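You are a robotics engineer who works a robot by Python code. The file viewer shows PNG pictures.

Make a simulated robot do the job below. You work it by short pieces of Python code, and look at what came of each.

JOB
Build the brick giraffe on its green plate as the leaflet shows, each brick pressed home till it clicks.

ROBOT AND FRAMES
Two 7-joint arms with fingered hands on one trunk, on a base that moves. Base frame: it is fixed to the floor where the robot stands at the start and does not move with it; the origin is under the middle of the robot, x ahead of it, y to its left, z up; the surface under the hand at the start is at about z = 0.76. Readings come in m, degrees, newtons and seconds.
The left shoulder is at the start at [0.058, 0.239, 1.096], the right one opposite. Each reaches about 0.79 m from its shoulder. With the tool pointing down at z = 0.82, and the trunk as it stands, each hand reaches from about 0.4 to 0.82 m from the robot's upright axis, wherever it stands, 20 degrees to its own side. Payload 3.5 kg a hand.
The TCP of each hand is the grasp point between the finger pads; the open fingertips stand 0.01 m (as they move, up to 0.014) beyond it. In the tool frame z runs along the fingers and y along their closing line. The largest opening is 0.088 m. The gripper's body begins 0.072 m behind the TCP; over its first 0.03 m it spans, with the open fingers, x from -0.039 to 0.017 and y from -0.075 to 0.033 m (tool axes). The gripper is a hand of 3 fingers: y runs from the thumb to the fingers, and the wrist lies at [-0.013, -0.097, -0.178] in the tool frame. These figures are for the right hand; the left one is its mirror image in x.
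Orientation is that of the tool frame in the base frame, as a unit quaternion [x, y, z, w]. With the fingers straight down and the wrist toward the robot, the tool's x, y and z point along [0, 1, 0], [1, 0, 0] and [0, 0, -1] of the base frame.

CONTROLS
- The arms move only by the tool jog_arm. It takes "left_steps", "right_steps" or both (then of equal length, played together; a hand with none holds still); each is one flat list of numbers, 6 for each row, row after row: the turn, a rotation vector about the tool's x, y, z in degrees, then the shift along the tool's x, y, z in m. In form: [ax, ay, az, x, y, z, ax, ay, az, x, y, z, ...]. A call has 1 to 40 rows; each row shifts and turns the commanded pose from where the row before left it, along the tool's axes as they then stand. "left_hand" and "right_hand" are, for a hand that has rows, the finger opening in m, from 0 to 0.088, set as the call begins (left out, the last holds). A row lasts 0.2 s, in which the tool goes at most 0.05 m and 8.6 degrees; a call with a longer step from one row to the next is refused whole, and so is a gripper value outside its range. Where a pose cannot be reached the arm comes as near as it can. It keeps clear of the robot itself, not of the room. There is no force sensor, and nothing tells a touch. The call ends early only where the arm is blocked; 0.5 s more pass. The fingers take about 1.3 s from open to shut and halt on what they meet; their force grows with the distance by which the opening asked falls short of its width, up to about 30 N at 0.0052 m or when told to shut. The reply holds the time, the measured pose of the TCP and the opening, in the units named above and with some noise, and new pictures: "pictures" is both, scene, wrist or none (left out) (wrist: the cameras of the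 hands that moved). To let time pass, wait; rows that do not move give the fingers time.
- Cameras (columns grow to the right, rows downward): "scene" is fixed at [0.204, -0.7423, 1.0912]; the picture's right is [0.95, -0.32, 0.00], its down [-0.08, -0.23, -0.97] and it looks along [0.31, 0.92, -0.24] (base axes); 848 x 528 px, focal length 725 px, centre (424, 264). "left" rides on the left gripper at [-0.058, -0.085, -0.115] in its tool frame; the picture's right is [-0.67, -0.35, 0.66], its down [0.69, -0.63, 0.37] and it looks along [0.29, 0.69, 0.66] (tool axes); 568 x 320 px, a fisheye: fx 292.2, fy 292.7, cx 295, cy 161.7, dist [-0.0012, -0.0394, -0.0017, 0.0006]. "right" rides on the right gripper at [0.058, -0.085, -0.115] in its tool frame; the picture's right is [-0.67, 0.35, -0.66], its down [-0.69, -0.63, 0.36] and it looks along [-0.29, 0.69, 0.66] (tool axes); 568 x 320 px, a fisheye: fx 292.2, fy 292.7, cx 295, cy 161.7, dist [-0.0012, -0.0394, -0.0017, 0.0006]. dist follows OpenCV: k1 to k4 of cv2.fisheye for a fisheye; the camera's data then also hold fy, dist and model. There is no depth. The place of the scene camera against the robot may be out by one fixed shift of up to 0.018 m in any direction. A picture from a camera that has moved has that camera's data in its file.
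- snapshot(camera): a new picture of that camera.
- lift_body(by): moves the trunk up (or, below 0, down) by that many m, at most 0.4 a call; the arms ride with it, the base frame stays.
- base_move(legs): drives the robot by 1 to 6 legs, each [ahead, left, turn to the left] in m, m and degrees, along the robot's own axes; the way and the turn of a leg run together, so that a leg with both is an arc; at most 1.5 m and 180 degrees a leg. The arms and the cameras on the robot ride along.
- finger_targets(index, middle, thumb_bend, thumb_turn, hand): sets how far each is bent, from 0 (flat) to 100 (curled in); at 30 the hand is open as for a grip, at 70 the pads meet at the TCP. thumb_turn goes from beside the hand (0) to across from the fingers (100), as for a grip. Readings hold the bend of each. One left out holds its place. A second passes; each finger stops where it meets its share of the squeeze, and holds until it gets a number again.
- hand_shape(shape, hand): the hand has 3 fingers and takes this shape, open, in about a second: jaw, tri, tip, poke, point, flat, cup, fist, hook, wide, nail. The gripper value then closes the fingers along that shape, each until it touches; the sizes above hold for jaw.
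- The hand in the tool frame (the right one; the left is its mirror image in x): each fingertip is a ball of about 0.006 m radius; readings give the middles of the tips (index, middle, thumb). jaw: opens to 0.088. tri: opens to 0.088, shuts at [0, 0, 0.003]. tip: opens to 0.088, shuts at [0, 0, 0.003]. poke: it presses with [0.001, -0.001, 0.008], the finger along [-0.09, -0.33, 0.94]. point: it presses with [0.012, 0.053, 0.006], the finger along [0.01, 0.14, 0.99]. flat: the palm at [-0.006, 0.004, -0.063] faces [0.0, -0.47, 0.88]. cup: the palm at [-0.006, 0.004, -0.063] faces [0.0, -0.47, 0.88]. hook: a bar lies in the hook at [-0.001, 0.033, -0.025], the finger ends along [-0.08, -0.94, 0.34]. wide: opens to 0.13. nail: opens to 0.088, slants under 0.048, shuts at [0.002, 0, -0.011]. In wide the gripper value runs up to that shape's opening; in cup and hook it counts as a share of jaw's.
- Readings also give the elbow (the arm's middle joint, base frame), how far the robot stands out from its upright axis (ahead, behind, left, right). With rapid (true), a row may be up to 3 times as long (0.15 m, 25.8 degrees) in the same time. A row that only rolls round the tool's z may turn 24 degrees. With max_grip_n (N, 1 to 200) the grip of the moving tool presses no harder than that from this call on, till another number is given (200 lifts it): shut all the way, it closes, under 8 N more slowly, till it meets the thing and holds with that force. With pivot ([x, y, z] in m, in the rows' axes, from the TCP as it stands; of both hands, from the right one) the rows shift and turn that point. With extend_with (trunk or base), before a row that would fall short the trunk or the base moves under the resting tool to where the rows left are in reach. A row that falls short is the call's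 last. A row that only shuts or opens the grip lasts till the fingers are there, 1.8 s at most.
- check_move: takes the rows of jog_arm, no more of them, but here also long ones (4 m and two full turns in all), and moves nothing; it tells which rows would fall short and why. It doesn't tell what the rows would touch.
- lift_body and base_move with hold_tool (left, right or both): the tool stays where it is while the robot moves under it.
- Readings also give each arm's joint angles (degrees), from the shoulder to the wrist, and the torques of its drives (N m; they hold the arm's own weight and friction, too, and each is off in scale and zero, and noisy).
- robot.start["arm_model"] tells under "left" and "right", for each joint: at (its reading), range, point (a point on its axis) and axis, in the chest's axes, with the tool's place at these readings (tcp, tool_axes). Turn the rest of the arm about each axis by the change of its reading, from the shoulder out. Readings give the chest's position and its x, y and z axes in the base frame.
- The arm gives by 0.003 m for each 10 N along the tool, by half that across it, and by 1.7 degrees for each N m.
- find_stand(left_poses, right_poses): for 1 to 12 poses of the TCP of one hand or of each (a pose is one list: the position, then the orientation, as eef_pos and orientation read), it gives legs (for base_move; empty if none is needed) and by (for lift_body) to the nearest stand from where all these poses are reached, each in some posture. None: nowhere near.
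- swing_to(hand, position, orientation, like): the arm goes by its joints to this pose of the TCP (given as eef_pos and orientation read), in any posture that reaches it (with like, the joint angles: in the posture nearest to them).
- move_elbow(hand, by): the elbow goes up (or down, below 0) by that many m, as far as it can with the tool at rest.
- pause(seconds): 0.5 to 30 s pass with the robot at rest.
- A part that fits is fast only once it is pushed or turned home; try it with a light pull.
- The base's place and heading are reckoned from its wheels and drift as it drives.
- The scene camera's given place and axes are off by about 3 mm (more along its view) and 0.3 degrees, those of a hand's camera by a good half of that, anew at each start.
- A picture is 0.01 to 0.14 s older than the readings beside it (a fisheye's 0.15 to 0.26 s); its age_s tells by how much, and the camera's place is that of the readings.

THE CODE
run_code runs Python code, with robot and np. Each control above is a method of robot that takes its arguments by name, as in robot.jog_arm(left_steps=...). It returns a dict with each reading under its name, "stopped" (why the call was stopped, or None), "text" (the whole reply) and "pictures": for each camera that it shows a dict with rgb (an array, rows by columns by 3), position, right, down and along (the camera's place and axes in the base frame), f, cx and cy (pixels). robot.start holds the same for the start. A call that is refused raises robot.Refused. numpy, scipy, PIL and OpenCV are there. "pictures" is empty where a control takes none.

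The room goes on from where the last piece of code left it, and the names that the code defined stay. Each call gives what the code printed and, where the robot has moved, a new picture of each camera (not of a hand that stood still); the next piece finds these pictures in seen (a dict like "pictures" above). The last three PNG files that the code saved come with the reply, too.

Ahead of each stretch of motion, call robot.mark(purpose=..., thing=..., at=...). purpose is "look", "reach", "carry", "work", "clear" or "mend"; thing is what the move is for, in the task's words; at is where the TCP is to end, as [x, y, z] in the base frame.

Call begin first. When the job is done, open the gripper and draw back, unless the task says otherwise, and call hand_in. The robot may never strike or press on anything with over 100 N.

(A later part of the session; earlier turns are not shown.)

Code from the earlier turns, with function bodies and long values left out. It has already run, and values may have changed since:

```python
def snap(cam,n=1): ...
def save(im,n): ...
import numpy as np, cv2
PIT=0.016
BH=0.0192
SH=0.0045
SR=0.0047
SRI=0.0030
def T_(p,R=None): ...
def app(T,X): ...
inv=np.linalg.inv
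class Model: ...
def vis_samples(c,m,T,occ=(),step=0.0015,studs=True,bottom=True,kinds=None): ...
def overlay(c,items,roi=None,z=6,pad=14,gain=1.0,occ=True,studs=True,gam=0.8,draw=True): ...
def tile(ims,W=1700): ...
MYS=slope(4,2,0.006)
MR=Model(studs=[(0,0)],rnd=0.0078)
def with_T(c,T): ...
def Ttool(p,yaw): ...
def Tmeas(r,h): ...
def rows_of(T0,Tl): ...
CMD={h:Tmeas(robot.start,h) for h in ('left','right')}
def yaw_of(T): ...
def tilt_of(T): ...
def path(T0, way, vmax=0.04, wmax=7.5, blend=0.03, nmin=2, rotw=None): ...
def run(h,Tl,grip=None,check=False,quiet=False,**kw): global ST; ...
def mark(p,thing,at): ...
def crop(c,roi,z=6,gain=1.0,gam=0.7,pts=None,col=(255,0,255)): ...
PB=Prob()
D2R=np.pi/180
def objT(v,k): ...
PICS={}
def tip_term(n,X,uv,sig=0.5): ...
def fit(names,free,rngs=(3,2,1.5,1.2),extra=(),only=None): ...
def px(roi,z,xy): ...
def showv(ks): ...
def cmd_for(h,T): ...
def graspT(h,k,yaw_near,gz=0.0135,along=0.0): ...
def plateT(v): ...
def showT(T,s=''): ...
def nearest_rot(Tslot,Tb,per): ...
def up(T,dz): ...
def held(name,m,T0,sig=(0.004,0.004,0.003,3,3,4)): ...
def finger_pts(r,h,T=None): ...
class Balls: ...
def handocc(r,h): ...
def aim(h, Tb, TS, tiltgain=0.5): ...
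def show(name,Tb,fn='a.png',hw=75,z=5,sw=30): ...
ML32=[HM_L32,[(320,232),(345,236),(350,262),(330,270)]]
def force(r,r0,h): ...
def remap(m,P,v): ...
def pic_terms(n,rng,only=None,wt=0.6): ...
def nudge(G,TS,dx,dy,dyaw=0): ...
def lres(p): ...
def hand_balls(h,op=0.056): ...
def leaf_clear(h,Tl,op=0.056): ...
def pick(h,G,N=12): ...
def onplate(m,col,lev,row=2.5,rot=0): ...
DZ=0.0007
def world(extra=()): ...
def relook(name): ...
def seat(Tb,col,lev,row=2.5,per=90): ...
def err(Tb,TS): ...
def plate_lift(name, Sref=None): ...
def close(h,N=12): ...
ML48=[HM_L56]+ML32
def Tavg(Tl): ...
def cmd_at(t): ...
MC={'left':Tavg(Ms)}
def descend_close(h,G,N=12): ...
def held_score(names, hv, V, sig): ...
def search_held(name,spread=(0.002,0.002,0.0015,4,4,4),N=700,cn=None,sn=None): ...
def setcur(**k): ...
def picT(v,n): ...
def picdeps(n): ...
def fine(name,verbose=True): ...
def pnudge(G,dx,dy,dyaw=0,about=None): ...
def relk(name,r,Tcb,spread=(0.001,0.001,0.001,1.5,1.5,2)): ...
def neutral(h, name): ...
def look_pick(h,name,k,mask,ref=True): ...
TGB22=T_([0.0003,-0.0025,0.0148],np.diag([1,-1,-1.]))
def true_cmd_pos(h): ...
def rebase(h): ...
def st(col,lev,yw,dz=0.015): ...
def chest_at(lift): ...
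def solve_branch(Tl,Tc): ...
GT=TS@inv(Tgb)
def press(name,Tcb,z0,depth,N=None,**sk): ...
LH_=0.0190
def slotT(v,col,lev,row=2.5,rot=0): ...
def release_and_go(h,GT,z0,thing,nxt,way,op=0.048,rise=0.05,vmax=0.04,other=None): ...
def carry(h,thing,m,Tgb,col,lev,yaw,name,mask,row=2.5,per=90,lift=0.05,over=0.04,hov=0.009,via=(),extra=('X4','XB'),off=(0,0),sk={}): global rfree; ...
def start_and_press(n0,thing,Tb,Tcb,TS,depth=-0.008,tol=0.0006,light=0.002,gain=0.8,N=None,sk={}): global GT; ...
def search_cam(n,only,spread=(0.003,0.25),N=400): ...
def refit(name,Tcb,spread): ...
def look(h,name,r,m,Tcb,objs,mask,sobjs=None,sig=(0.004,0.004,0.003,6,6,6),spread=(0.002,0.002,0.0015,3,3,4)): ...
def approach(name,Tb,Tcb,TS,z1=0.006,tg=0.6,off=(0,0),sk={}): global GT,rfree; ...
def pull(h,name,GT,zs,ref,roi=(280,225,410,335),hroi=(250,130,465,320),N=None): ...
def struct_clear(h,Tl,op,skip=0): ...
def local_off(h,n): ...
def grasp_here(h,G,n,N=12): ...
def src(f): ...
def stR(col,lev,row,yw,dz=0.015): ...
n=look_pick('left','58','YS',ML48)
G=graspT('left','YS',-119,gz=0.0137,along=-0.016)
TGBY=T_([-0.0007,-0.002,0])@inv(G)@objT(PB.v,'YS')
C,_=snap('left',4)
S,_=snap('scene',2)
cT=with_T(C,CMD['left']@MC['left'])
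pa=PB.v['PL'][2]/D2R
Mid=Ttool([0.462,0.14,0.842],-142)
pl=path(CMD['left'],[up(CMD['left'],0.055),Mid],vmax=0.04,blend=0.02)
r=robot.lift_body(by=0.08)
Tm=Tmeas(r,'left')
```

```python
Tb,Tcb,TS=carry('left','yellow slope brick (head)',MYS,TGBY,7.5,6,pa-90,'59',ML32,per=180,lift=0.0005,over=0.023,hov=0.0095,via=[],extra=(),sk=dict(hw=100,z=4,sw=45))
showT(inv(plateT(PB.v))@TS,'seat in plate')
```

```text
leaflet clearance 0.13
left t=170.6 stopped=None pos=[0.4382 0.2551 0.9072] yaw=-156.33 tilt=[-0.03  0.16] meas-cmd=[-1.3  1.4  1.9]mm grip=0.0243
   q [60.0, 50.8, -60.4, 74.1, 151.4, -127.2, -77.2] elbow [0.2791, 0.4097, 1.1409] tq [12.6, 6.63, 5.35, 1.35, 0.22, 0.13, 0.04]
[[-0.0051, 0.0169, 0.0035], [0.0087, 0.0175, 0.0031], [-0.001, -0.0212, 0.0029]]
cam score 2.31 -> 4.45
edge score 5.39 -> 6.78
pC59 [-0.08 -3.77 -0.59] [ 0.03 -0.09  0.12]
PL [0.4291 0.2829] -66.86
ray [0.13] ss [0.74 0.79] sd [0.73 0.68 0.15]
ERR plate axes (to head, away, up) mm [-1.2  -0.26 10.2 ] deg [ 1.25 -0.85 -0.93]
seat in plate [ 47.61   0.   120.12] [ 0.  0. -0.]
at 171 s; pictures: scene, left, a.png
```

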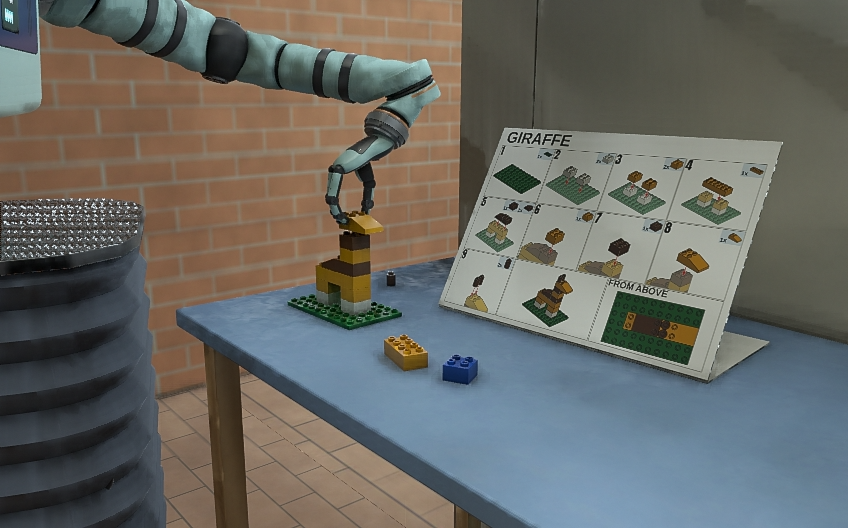

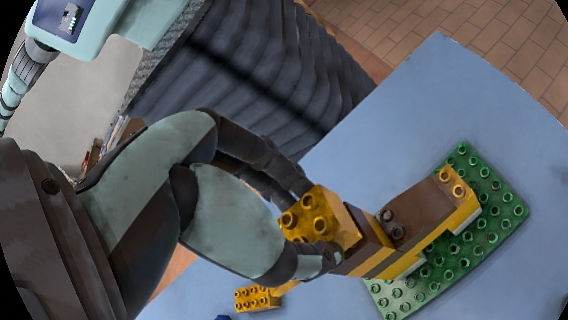

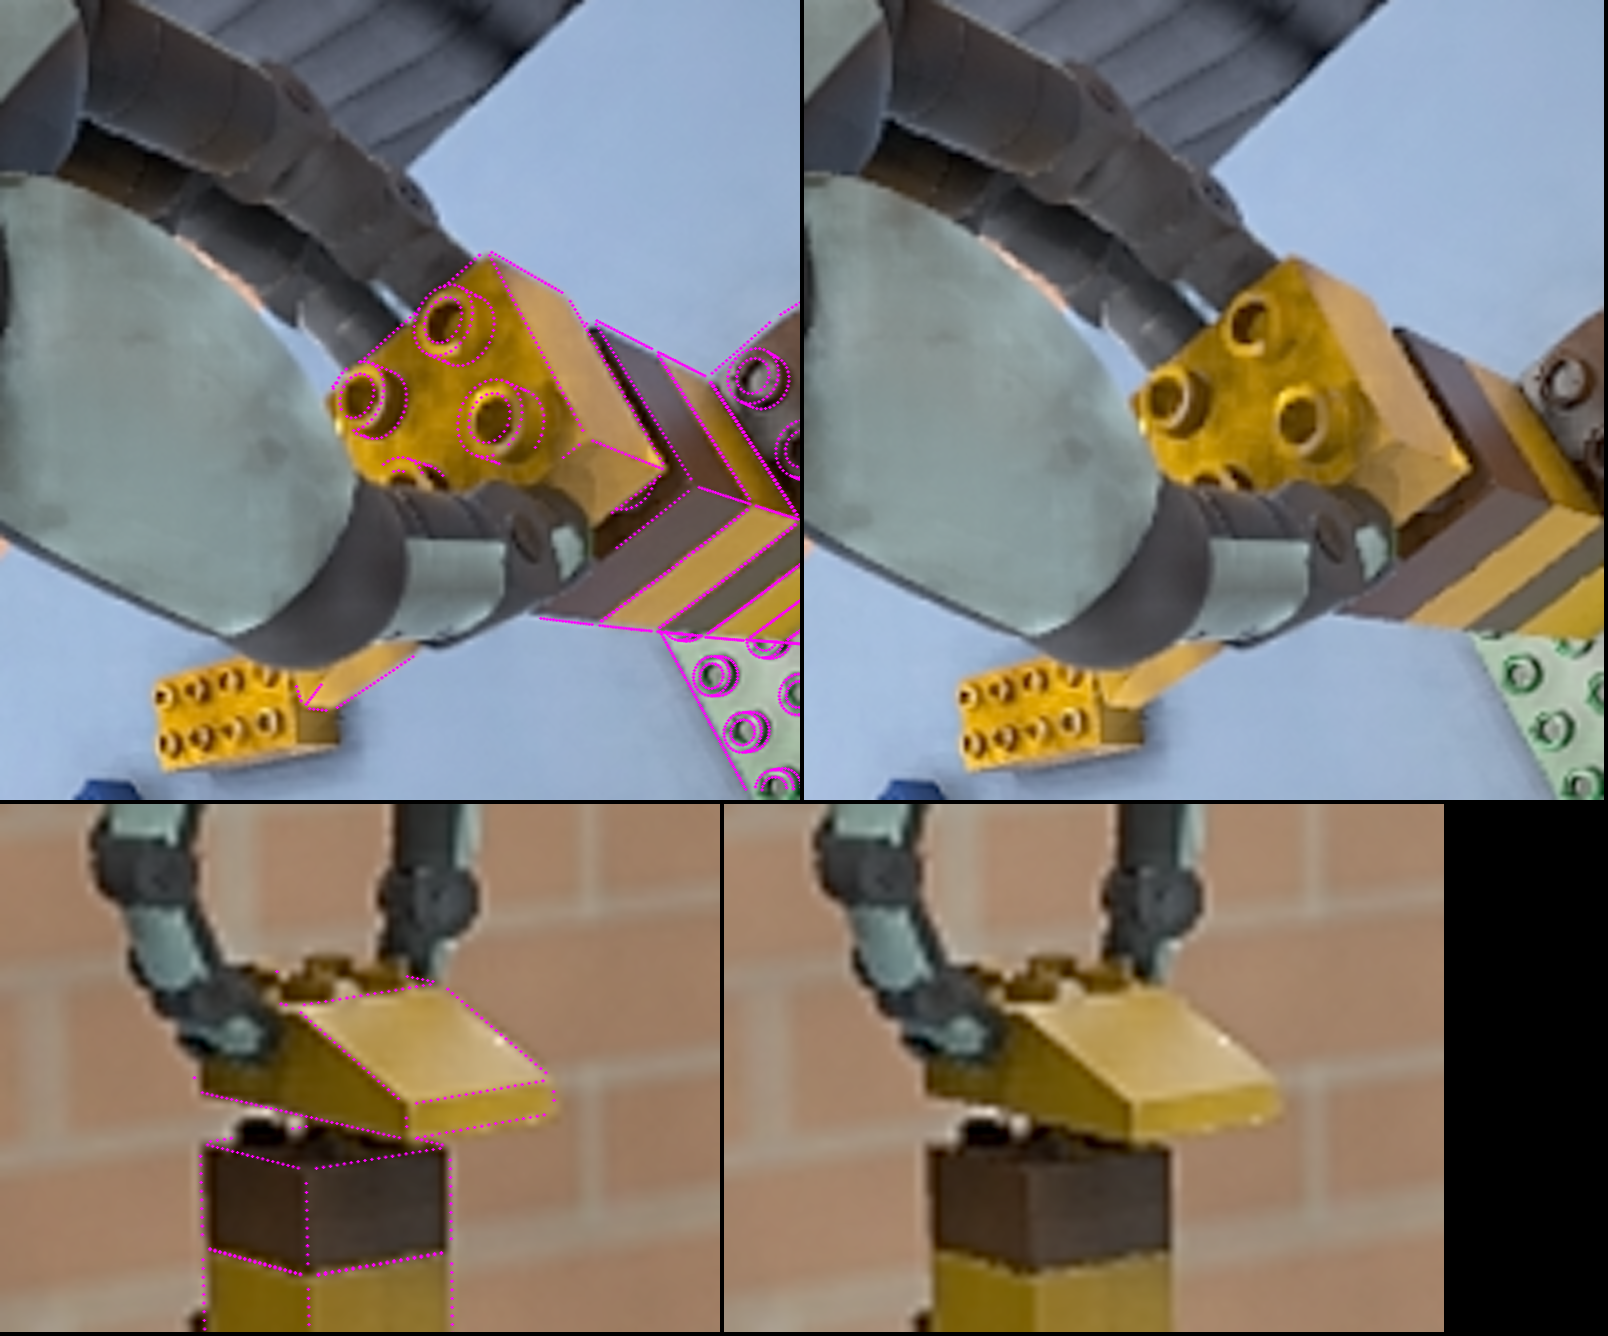

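```python
SKY=dict(hw=100,z=4,sw=45)
Tb,Tcb,TS=approach('60',Tb,Tcb,TS,z1=0.0064,tg=0.6,sk=SKY)
def err_at(Tb,TS,p):
    R=plateT(PB.v)[:3,:3]; d=R.T@(app(Tb,p)-app(TS,p)); print('err at',p,(d*1000).round(2)); return d
err_at(Tb,TS,[-0.016,0,0])
```

```text
[[-0.0051, 0.0169, 0.0035], [0.0087, 0.0175, 0.0031], [-0.001, -0.0212, 0.0029]]
cam score 3.93 -> 4.47
edge score 5.99 -> 6.66
pC60 [ 1.5  -0.86  0.24] [-0.08 -0.09  0.17]
PL [0.429 0.283] -66.82
ray [0.98] ss [0.26 0.83] sd [0.73 0.68 0.15]
ERR plate axes (to head, away, up) mm [-0.55  1.31  5.93] deg [ 1.13 -1.24 -0.03]
err at [-0.016, 0, 0] [-0.55  1.32  5.58]
at 172 s; pictures: scene, left, a.png
```

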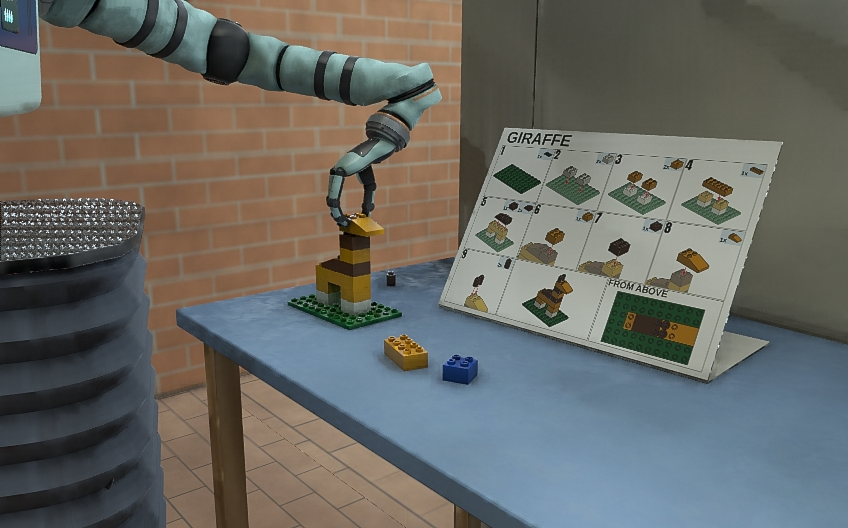

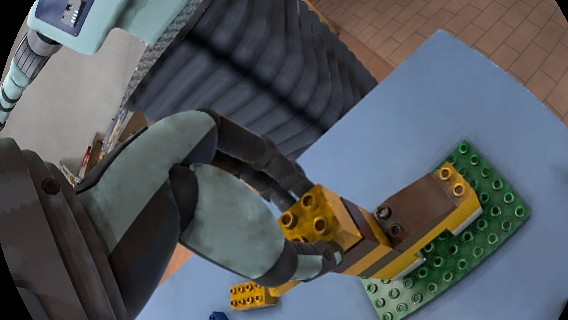

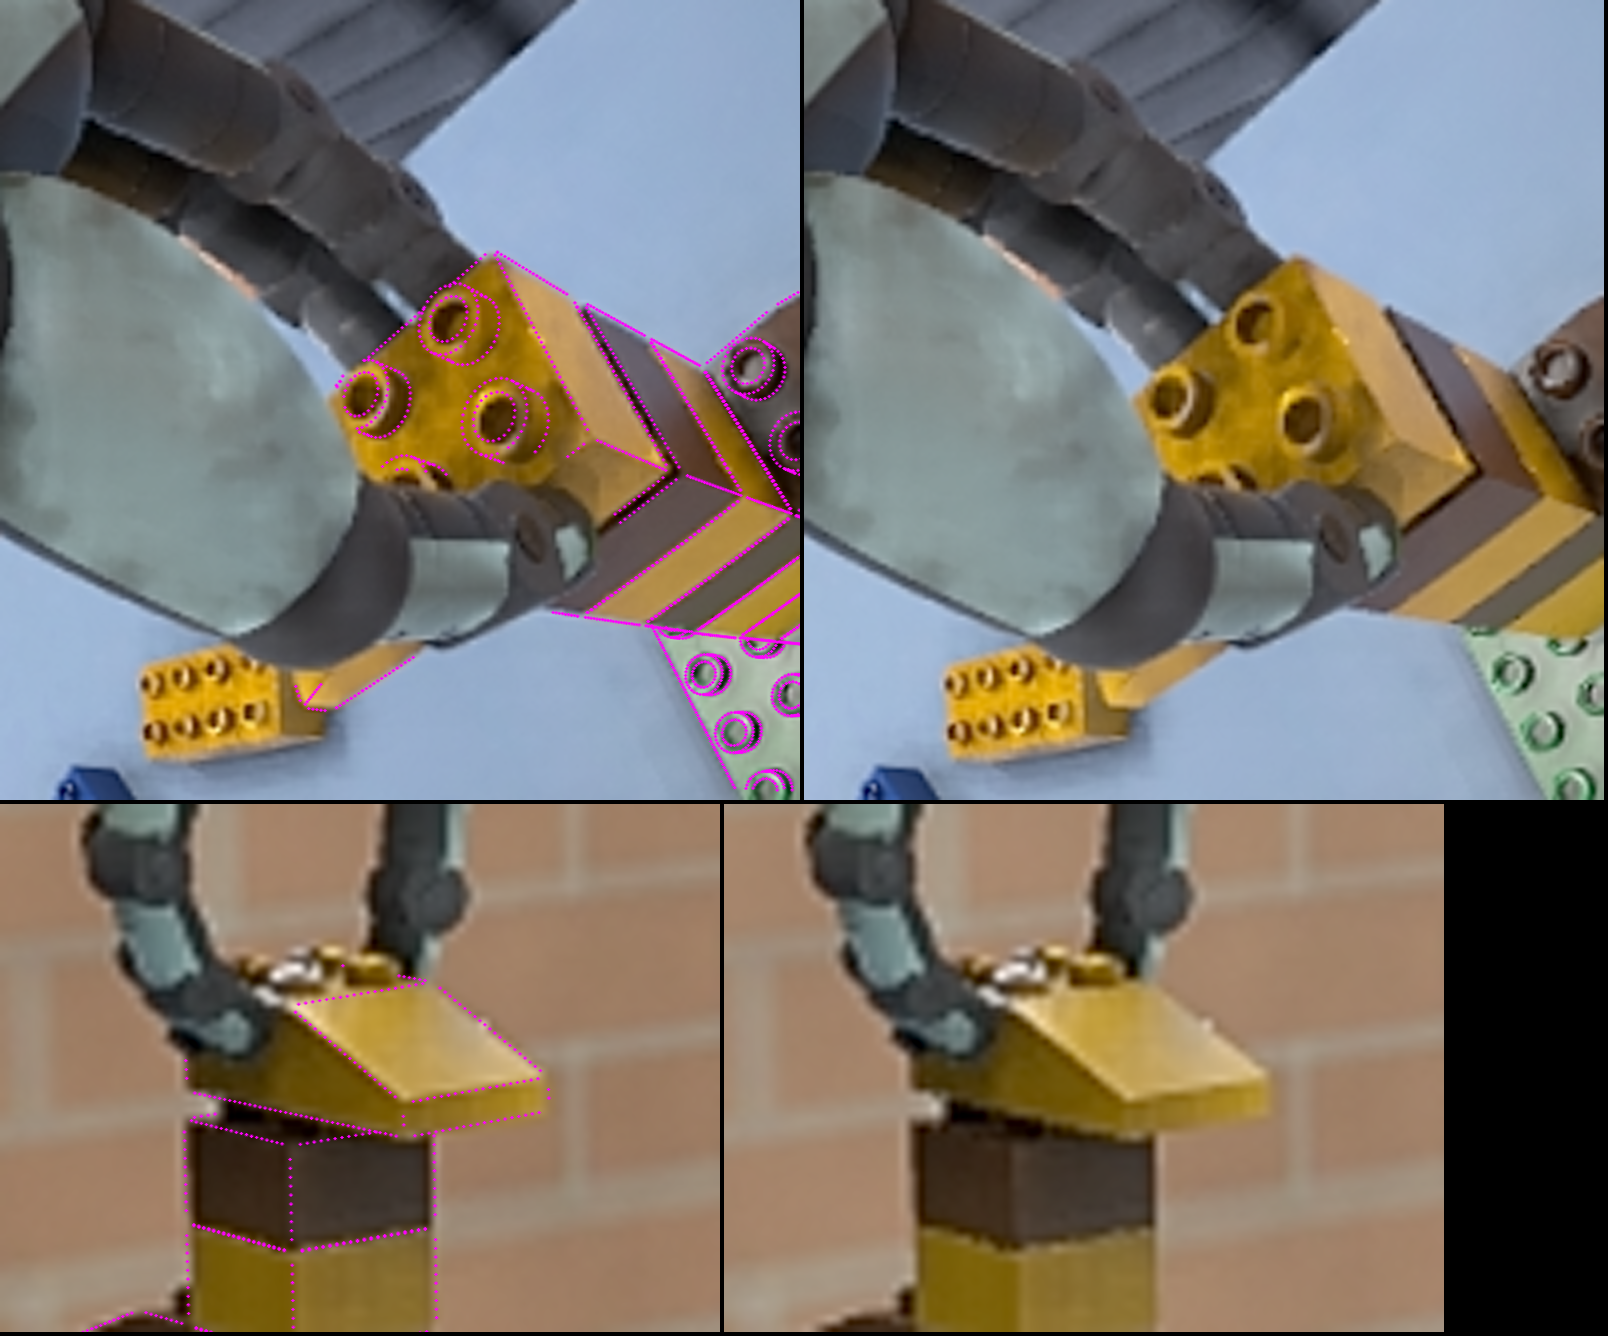

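```python
Tb,Tcb,TS,ok=start_and_press(61,'yellow slope brick (head)',Tb,Tcb,TS,depth=-0.009,tol=0.0006,light=0.0015,gain=0.9,sk=SKY); print(ok); err_at(Tb,TS,[-0.016,0,0])
```

```text
force [0.717  0.6696 4.0654]
cam score 2.4 -> 4.43
edge score 5.75 -> 6.54
pC61 [ 1.84 -3.27  0.31] [ 0.06 -0.02  0.1 ]
PL [0.4286 0.2825] -66.97
ray [0.47] ss [0.79 0.91] sd [0.73 0.67 0.15]
ERR plate axes (to head, away, up) mm [0.16 0.32 3.84] deg [ 0.86 -1.19  0.07]
left t=174.1 stopped=None pos=[0.4392 0.2523 0.8952] yaw=-155.09 tilt=[-0.93  0.46] meas-cmd=[-0.2  0.7  8.4]mm grip=0.0261
   q [59.6, 48.7, -60.8, 70.8, 150.5, -126.9, -77.8] elbow [0.2813, 0.4077, 1.1358] tq [7.45, 4.09, 1.27, 0.38, -0.64, -0.05, -0.22]
force [-0.3552  1.1693 15.3633] [[-0.0055, 0.0168, 0.0035], [0.0079, 0.0182, 0.0025], [0.0001, -0.0221, 0.003]]
cam score 3.4 -> 4.42
edge score 4.29 -> 6.18
pC61p [ 2.44 -1.9   0.41] [-0.01 -0.09  0.17]
PL [0.4285 0.2823] -66.94
ray [1.2] ss [0.56 0.99] sd [0.74 0.69 0.16]
ERR plate axes (to head, away, up) mm [-0.03  0.4   0.54] deg [ 1.41 -0.61  0.  ]
True
err at [-0.016, 0, 0] [-0.02  0.41  0.37]
at 174 s; pictures: scene, left, a.png
```

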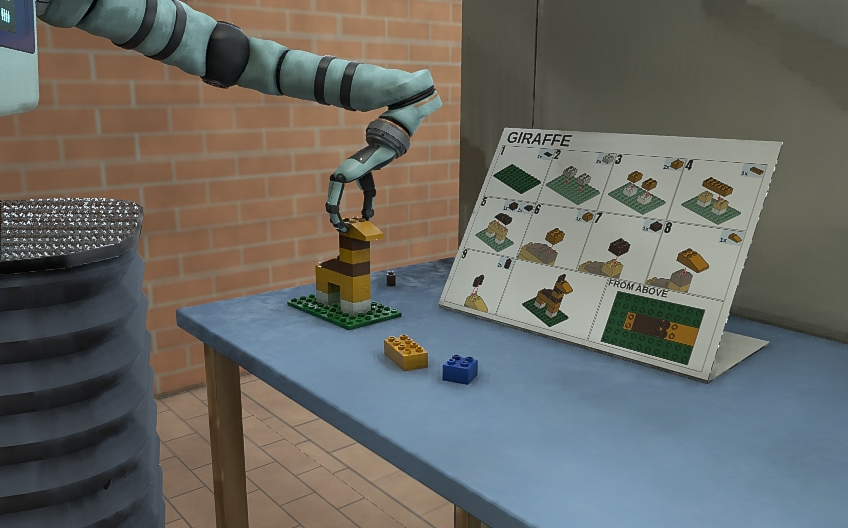

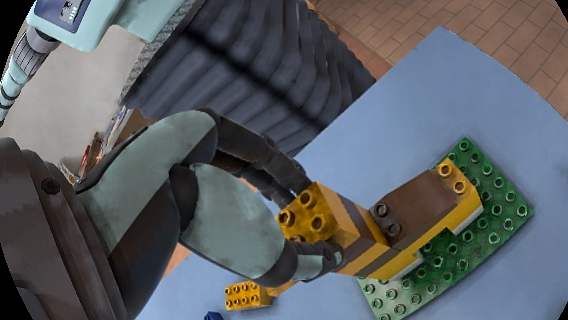

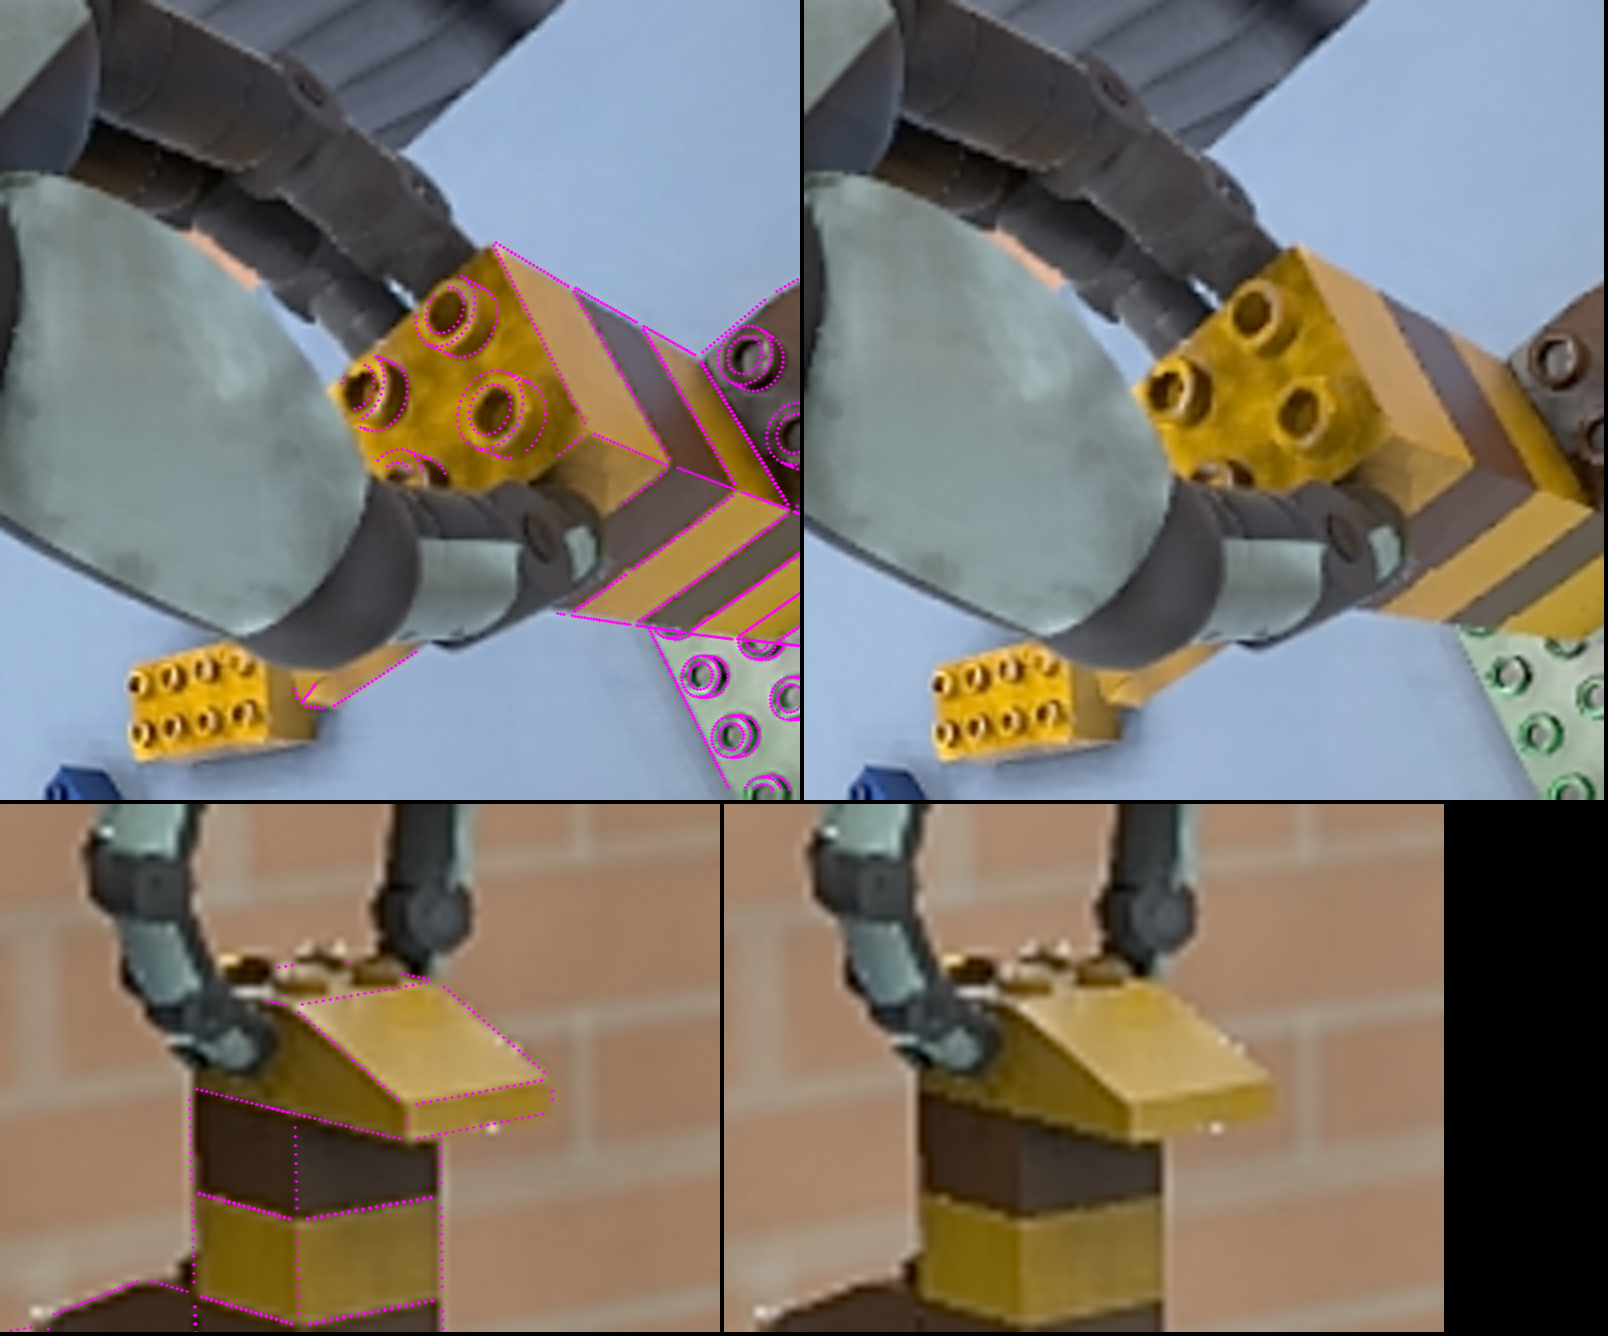

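```python
mark('work','yellow slope brick (head)',up(GT,-0.0125))
Tb,Tcb,TS,d,w=press('62p',Tcb,-0.009,-0.0125,None,**SKY); err_at(Tb,TS,[-0.016,0,0])
A=PICS['C61p']['c']; B=PICS['C62p']['c']; SA=PICS['S61p']['c']; SB=PICS['S62p']['c']
save(tile([crop(A,(310,175,400,290),8),crop(B,(310,175,400,290),8),crop(SA,(328,208,392,268),11),crop(SB,(328,208,392,268),11)],1500),'b.png')
```

```text
left t=174.7 stopped=None pos=[0.4388 0.2515 0.8921] yaw=-155.09 tilt=[-0.97  0.62] meas-cmd=[-0.6 -0.1  8.8]mm grip=0.0261
   q [59.2, 48.5, -60.6, 70.8, 149.8, -126.6, -78.0] elbow [0.2818, 0.4044, 1.1302] tq [6.22, 4.23, 1.43, 1.12, -0.47, 0.13, -0.15]
force [ 3.7124  0.9669 13.8683] [[-0.0055, 0.0168, 0.0035], [0.0079, 0.0182, 0.0025], [0.0001, -0.0221, 0.003]]
cam score 2.27 -> 4.42
edge score 3.56 -> 6.24
pC62p [ 1.44 -3.62  0.4 ] [ 0.02 -0.08  0.17]
PL [0.4286 0.2825] -66.95
ray [1.36] ss [0.89 0.83] sd [0.75 0.69 0.16]
ERR plate axes (to head, away, up) mm [0.01 0.5  0.47] deg [ 1.73 -0.76  0.  ]
err at [-0.016, 0, 0] [0.01 0.5  0.26]
at 175 s; pictures: scene, left, a.png, b.png
```

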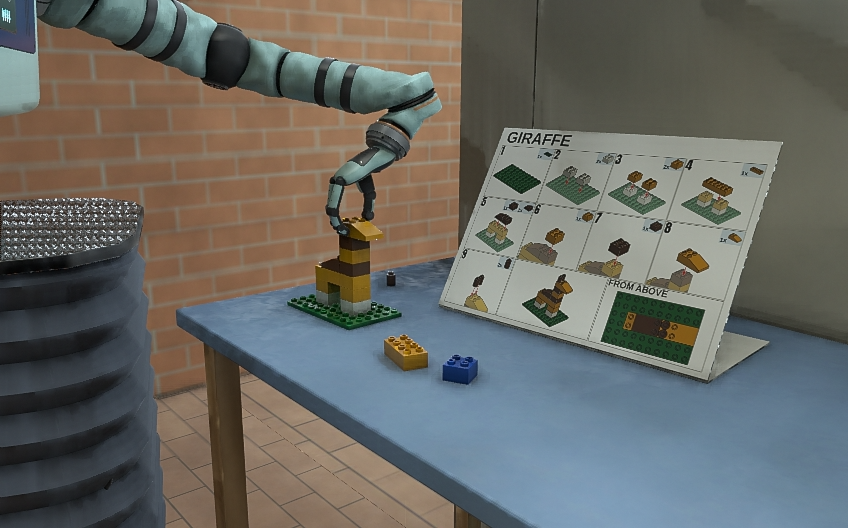

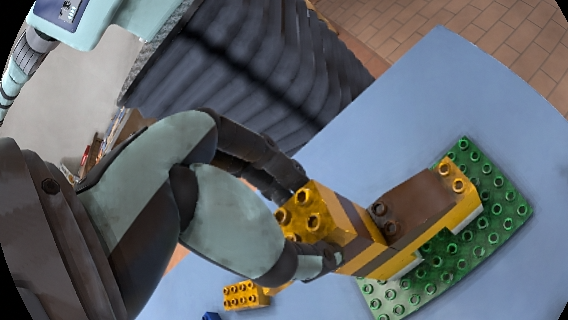

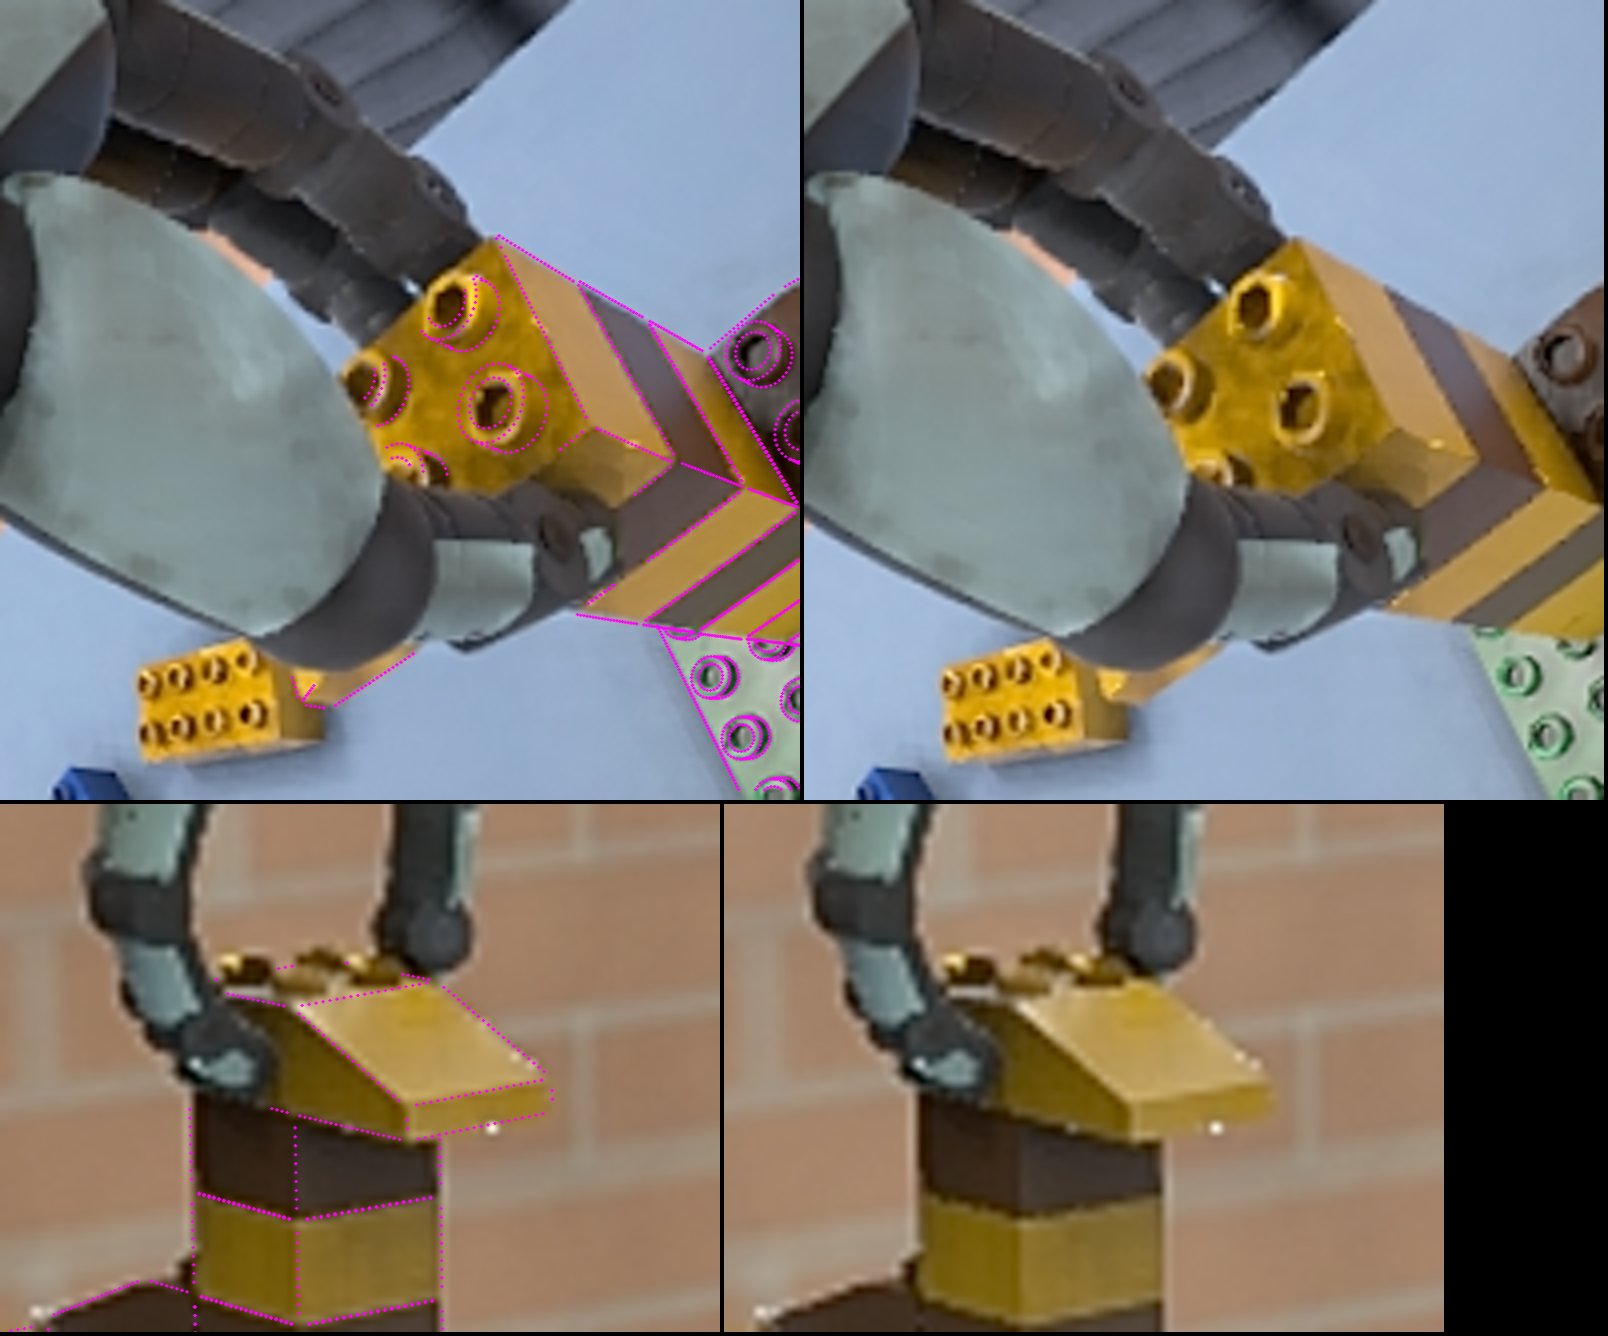

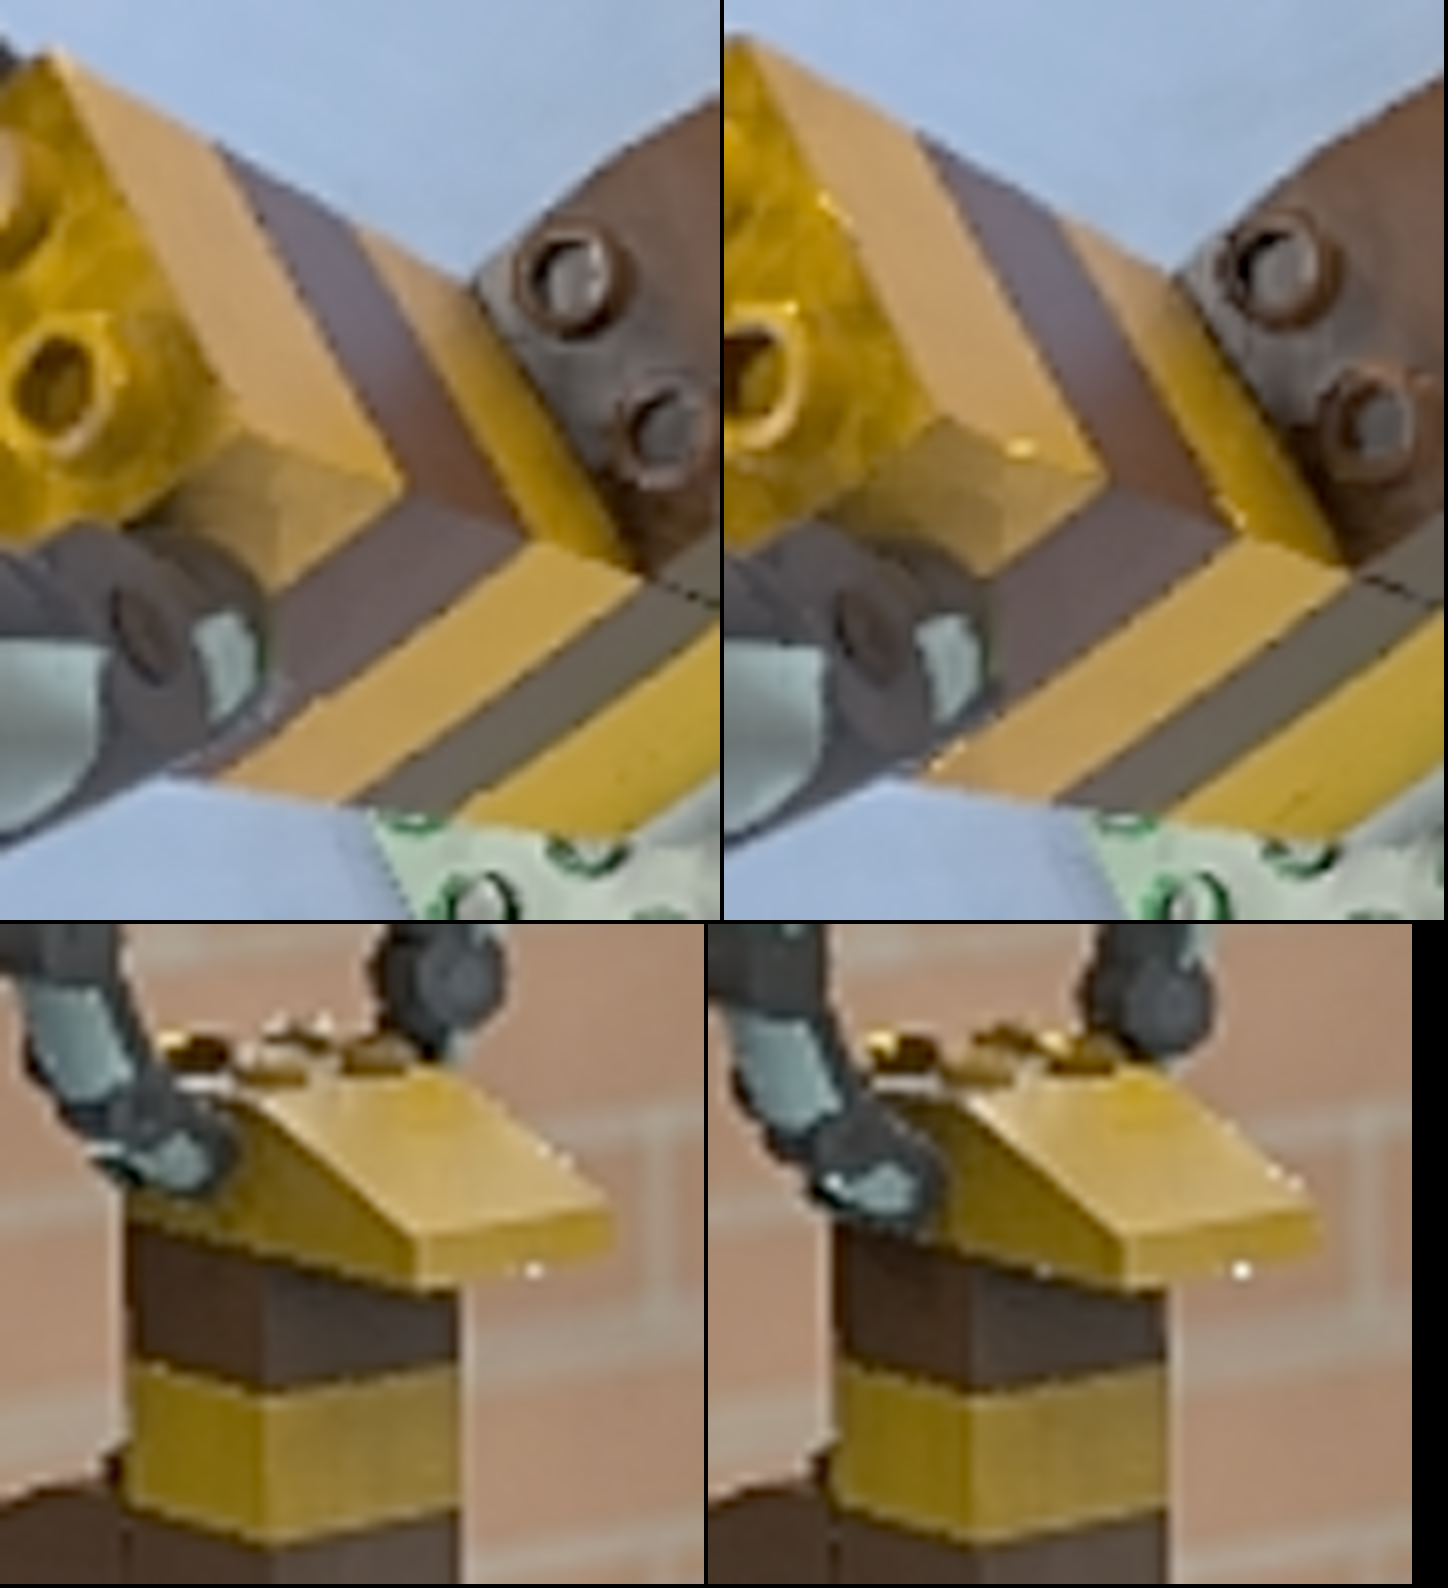

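```python
z0=neutral('left','62p'); print(z0)
mark('work','yellow slope brick (light pull)',up(GT,z0+0.0045))
pull('left','63',GT,[z0-0.002,z0+0.002,z0+0.0045,z0+0.0045],'62p',roi=(280,200,410,335),hroi=(270,120,540,320))
```

```text
-0.006469285659449819
force [-0.8451  0.1115 -1.0524]
plate head end moved right, up (mm): -2.0 -3.4
plate tail end moved right, up (mm): 0.4 -0.4
leg moved right, up (mm): 0.7 2.5
at 176 s; pictures: scene, left
```

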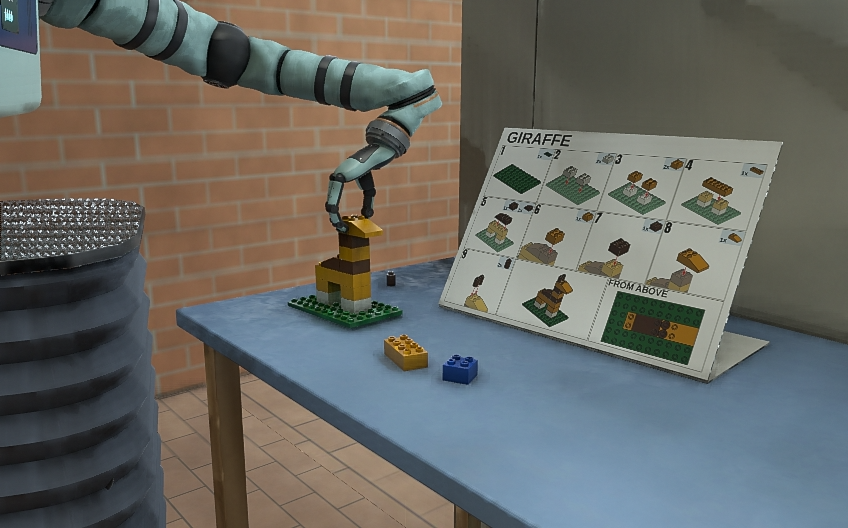

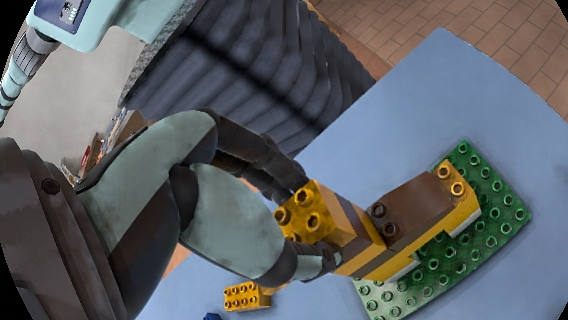

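```python
A=PICS['S62p']['c']; B=PICS['S63']['c']; CA=PICS['C62p']['c']; CB=PICS['C63']['c']
save(tile([crop(A,(280,200,410,335),6),crop(B,(280,200,410,335),6),crop(CA,(290,160,420,290),6),crop(CB,(290,160,420,290),6)],1600),'c.png')
print(MR.__dict__.keys()); print({k:(v if np.size(v)<12 else np.shape(v)) for k,v in MR.__dict__.items()})
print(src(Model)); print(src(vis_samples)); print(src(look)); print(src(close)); print(ML32, ML48)
print(PB.v['dims'],PIT,BH,SH,SR,SRI,DZ,LH_)
```

```text
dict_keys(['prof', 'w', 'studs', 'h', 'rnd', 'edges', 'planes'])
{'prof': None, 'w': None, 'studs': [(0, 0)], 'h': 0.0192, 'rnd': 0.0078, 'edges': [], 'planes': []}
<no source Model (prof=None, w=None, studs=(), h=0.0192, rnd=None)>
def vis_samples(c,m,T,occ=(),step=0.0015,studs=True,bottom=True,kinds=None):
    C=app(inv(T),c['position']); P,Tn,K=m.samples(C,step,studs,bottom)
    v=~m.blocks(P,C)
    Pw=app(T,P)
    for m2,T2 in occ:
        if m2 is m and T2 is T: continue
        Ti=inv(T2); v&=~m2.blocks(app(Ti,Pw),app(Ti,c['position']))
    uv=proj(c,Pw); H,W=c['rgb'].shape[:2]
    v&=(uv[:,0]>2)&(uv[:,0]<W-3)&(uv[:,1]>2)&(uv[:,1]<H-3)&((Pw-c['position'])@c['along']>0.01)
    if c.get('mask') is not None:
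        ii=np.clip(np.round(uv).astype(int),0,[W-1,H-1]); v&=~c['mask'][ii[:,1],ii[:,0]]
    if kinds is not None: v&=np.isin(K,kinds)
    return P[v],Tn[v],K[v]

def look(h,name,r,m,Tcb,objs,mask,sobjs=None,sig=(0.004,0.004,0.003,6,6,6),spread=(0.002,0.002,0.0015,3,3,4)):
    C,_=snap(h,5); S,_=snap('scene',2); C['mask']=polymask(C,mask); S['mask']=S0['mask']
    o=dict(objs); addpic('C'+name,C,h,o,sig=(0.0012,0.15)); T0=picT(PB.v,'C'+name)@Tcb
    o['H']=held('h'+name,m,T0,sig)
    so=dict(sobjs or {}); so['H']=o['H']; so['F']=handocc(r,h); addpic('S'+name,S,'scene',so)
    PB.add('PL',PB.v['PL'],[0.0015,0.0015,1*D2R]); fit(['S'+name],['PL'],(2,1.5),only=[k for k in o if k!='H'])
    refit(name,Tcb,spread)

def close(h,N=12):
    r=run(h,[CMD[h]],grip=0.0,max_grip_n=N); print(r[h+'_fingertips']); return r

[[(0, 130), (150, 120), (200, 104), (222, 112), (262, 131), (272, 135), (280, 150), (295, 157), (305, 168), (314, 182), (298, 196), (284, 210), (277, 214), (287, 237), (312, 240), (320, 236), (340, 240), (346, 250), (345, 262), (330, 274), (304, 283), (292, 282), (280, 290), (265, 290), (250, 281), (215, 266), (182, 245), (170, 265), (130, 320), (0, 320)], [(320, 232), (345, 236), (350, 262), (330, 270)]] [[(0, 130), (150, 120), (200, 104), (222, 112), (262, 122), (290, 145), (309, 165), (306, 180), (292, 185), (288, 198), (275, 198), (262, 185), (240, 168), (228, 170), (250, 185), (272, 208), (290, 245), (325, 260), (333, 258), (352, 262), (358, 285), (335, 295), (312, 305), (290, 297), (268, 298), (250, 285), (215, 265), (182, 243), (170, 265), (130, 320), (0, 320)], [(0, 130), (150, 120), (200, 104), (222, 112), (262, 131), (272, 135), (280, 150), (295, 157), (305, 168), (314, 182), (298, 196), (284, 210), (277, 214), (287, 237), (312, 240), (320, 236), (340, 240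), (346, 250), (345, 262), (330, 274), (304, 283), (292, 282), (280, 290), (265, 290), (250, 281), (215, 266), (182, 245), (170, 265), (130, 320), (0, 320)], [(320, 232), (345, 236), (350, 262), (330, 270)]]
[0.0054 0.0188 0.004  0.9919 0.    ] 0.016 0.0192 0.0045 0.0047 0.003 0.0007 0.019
at 176 s; pictures: c.png
```

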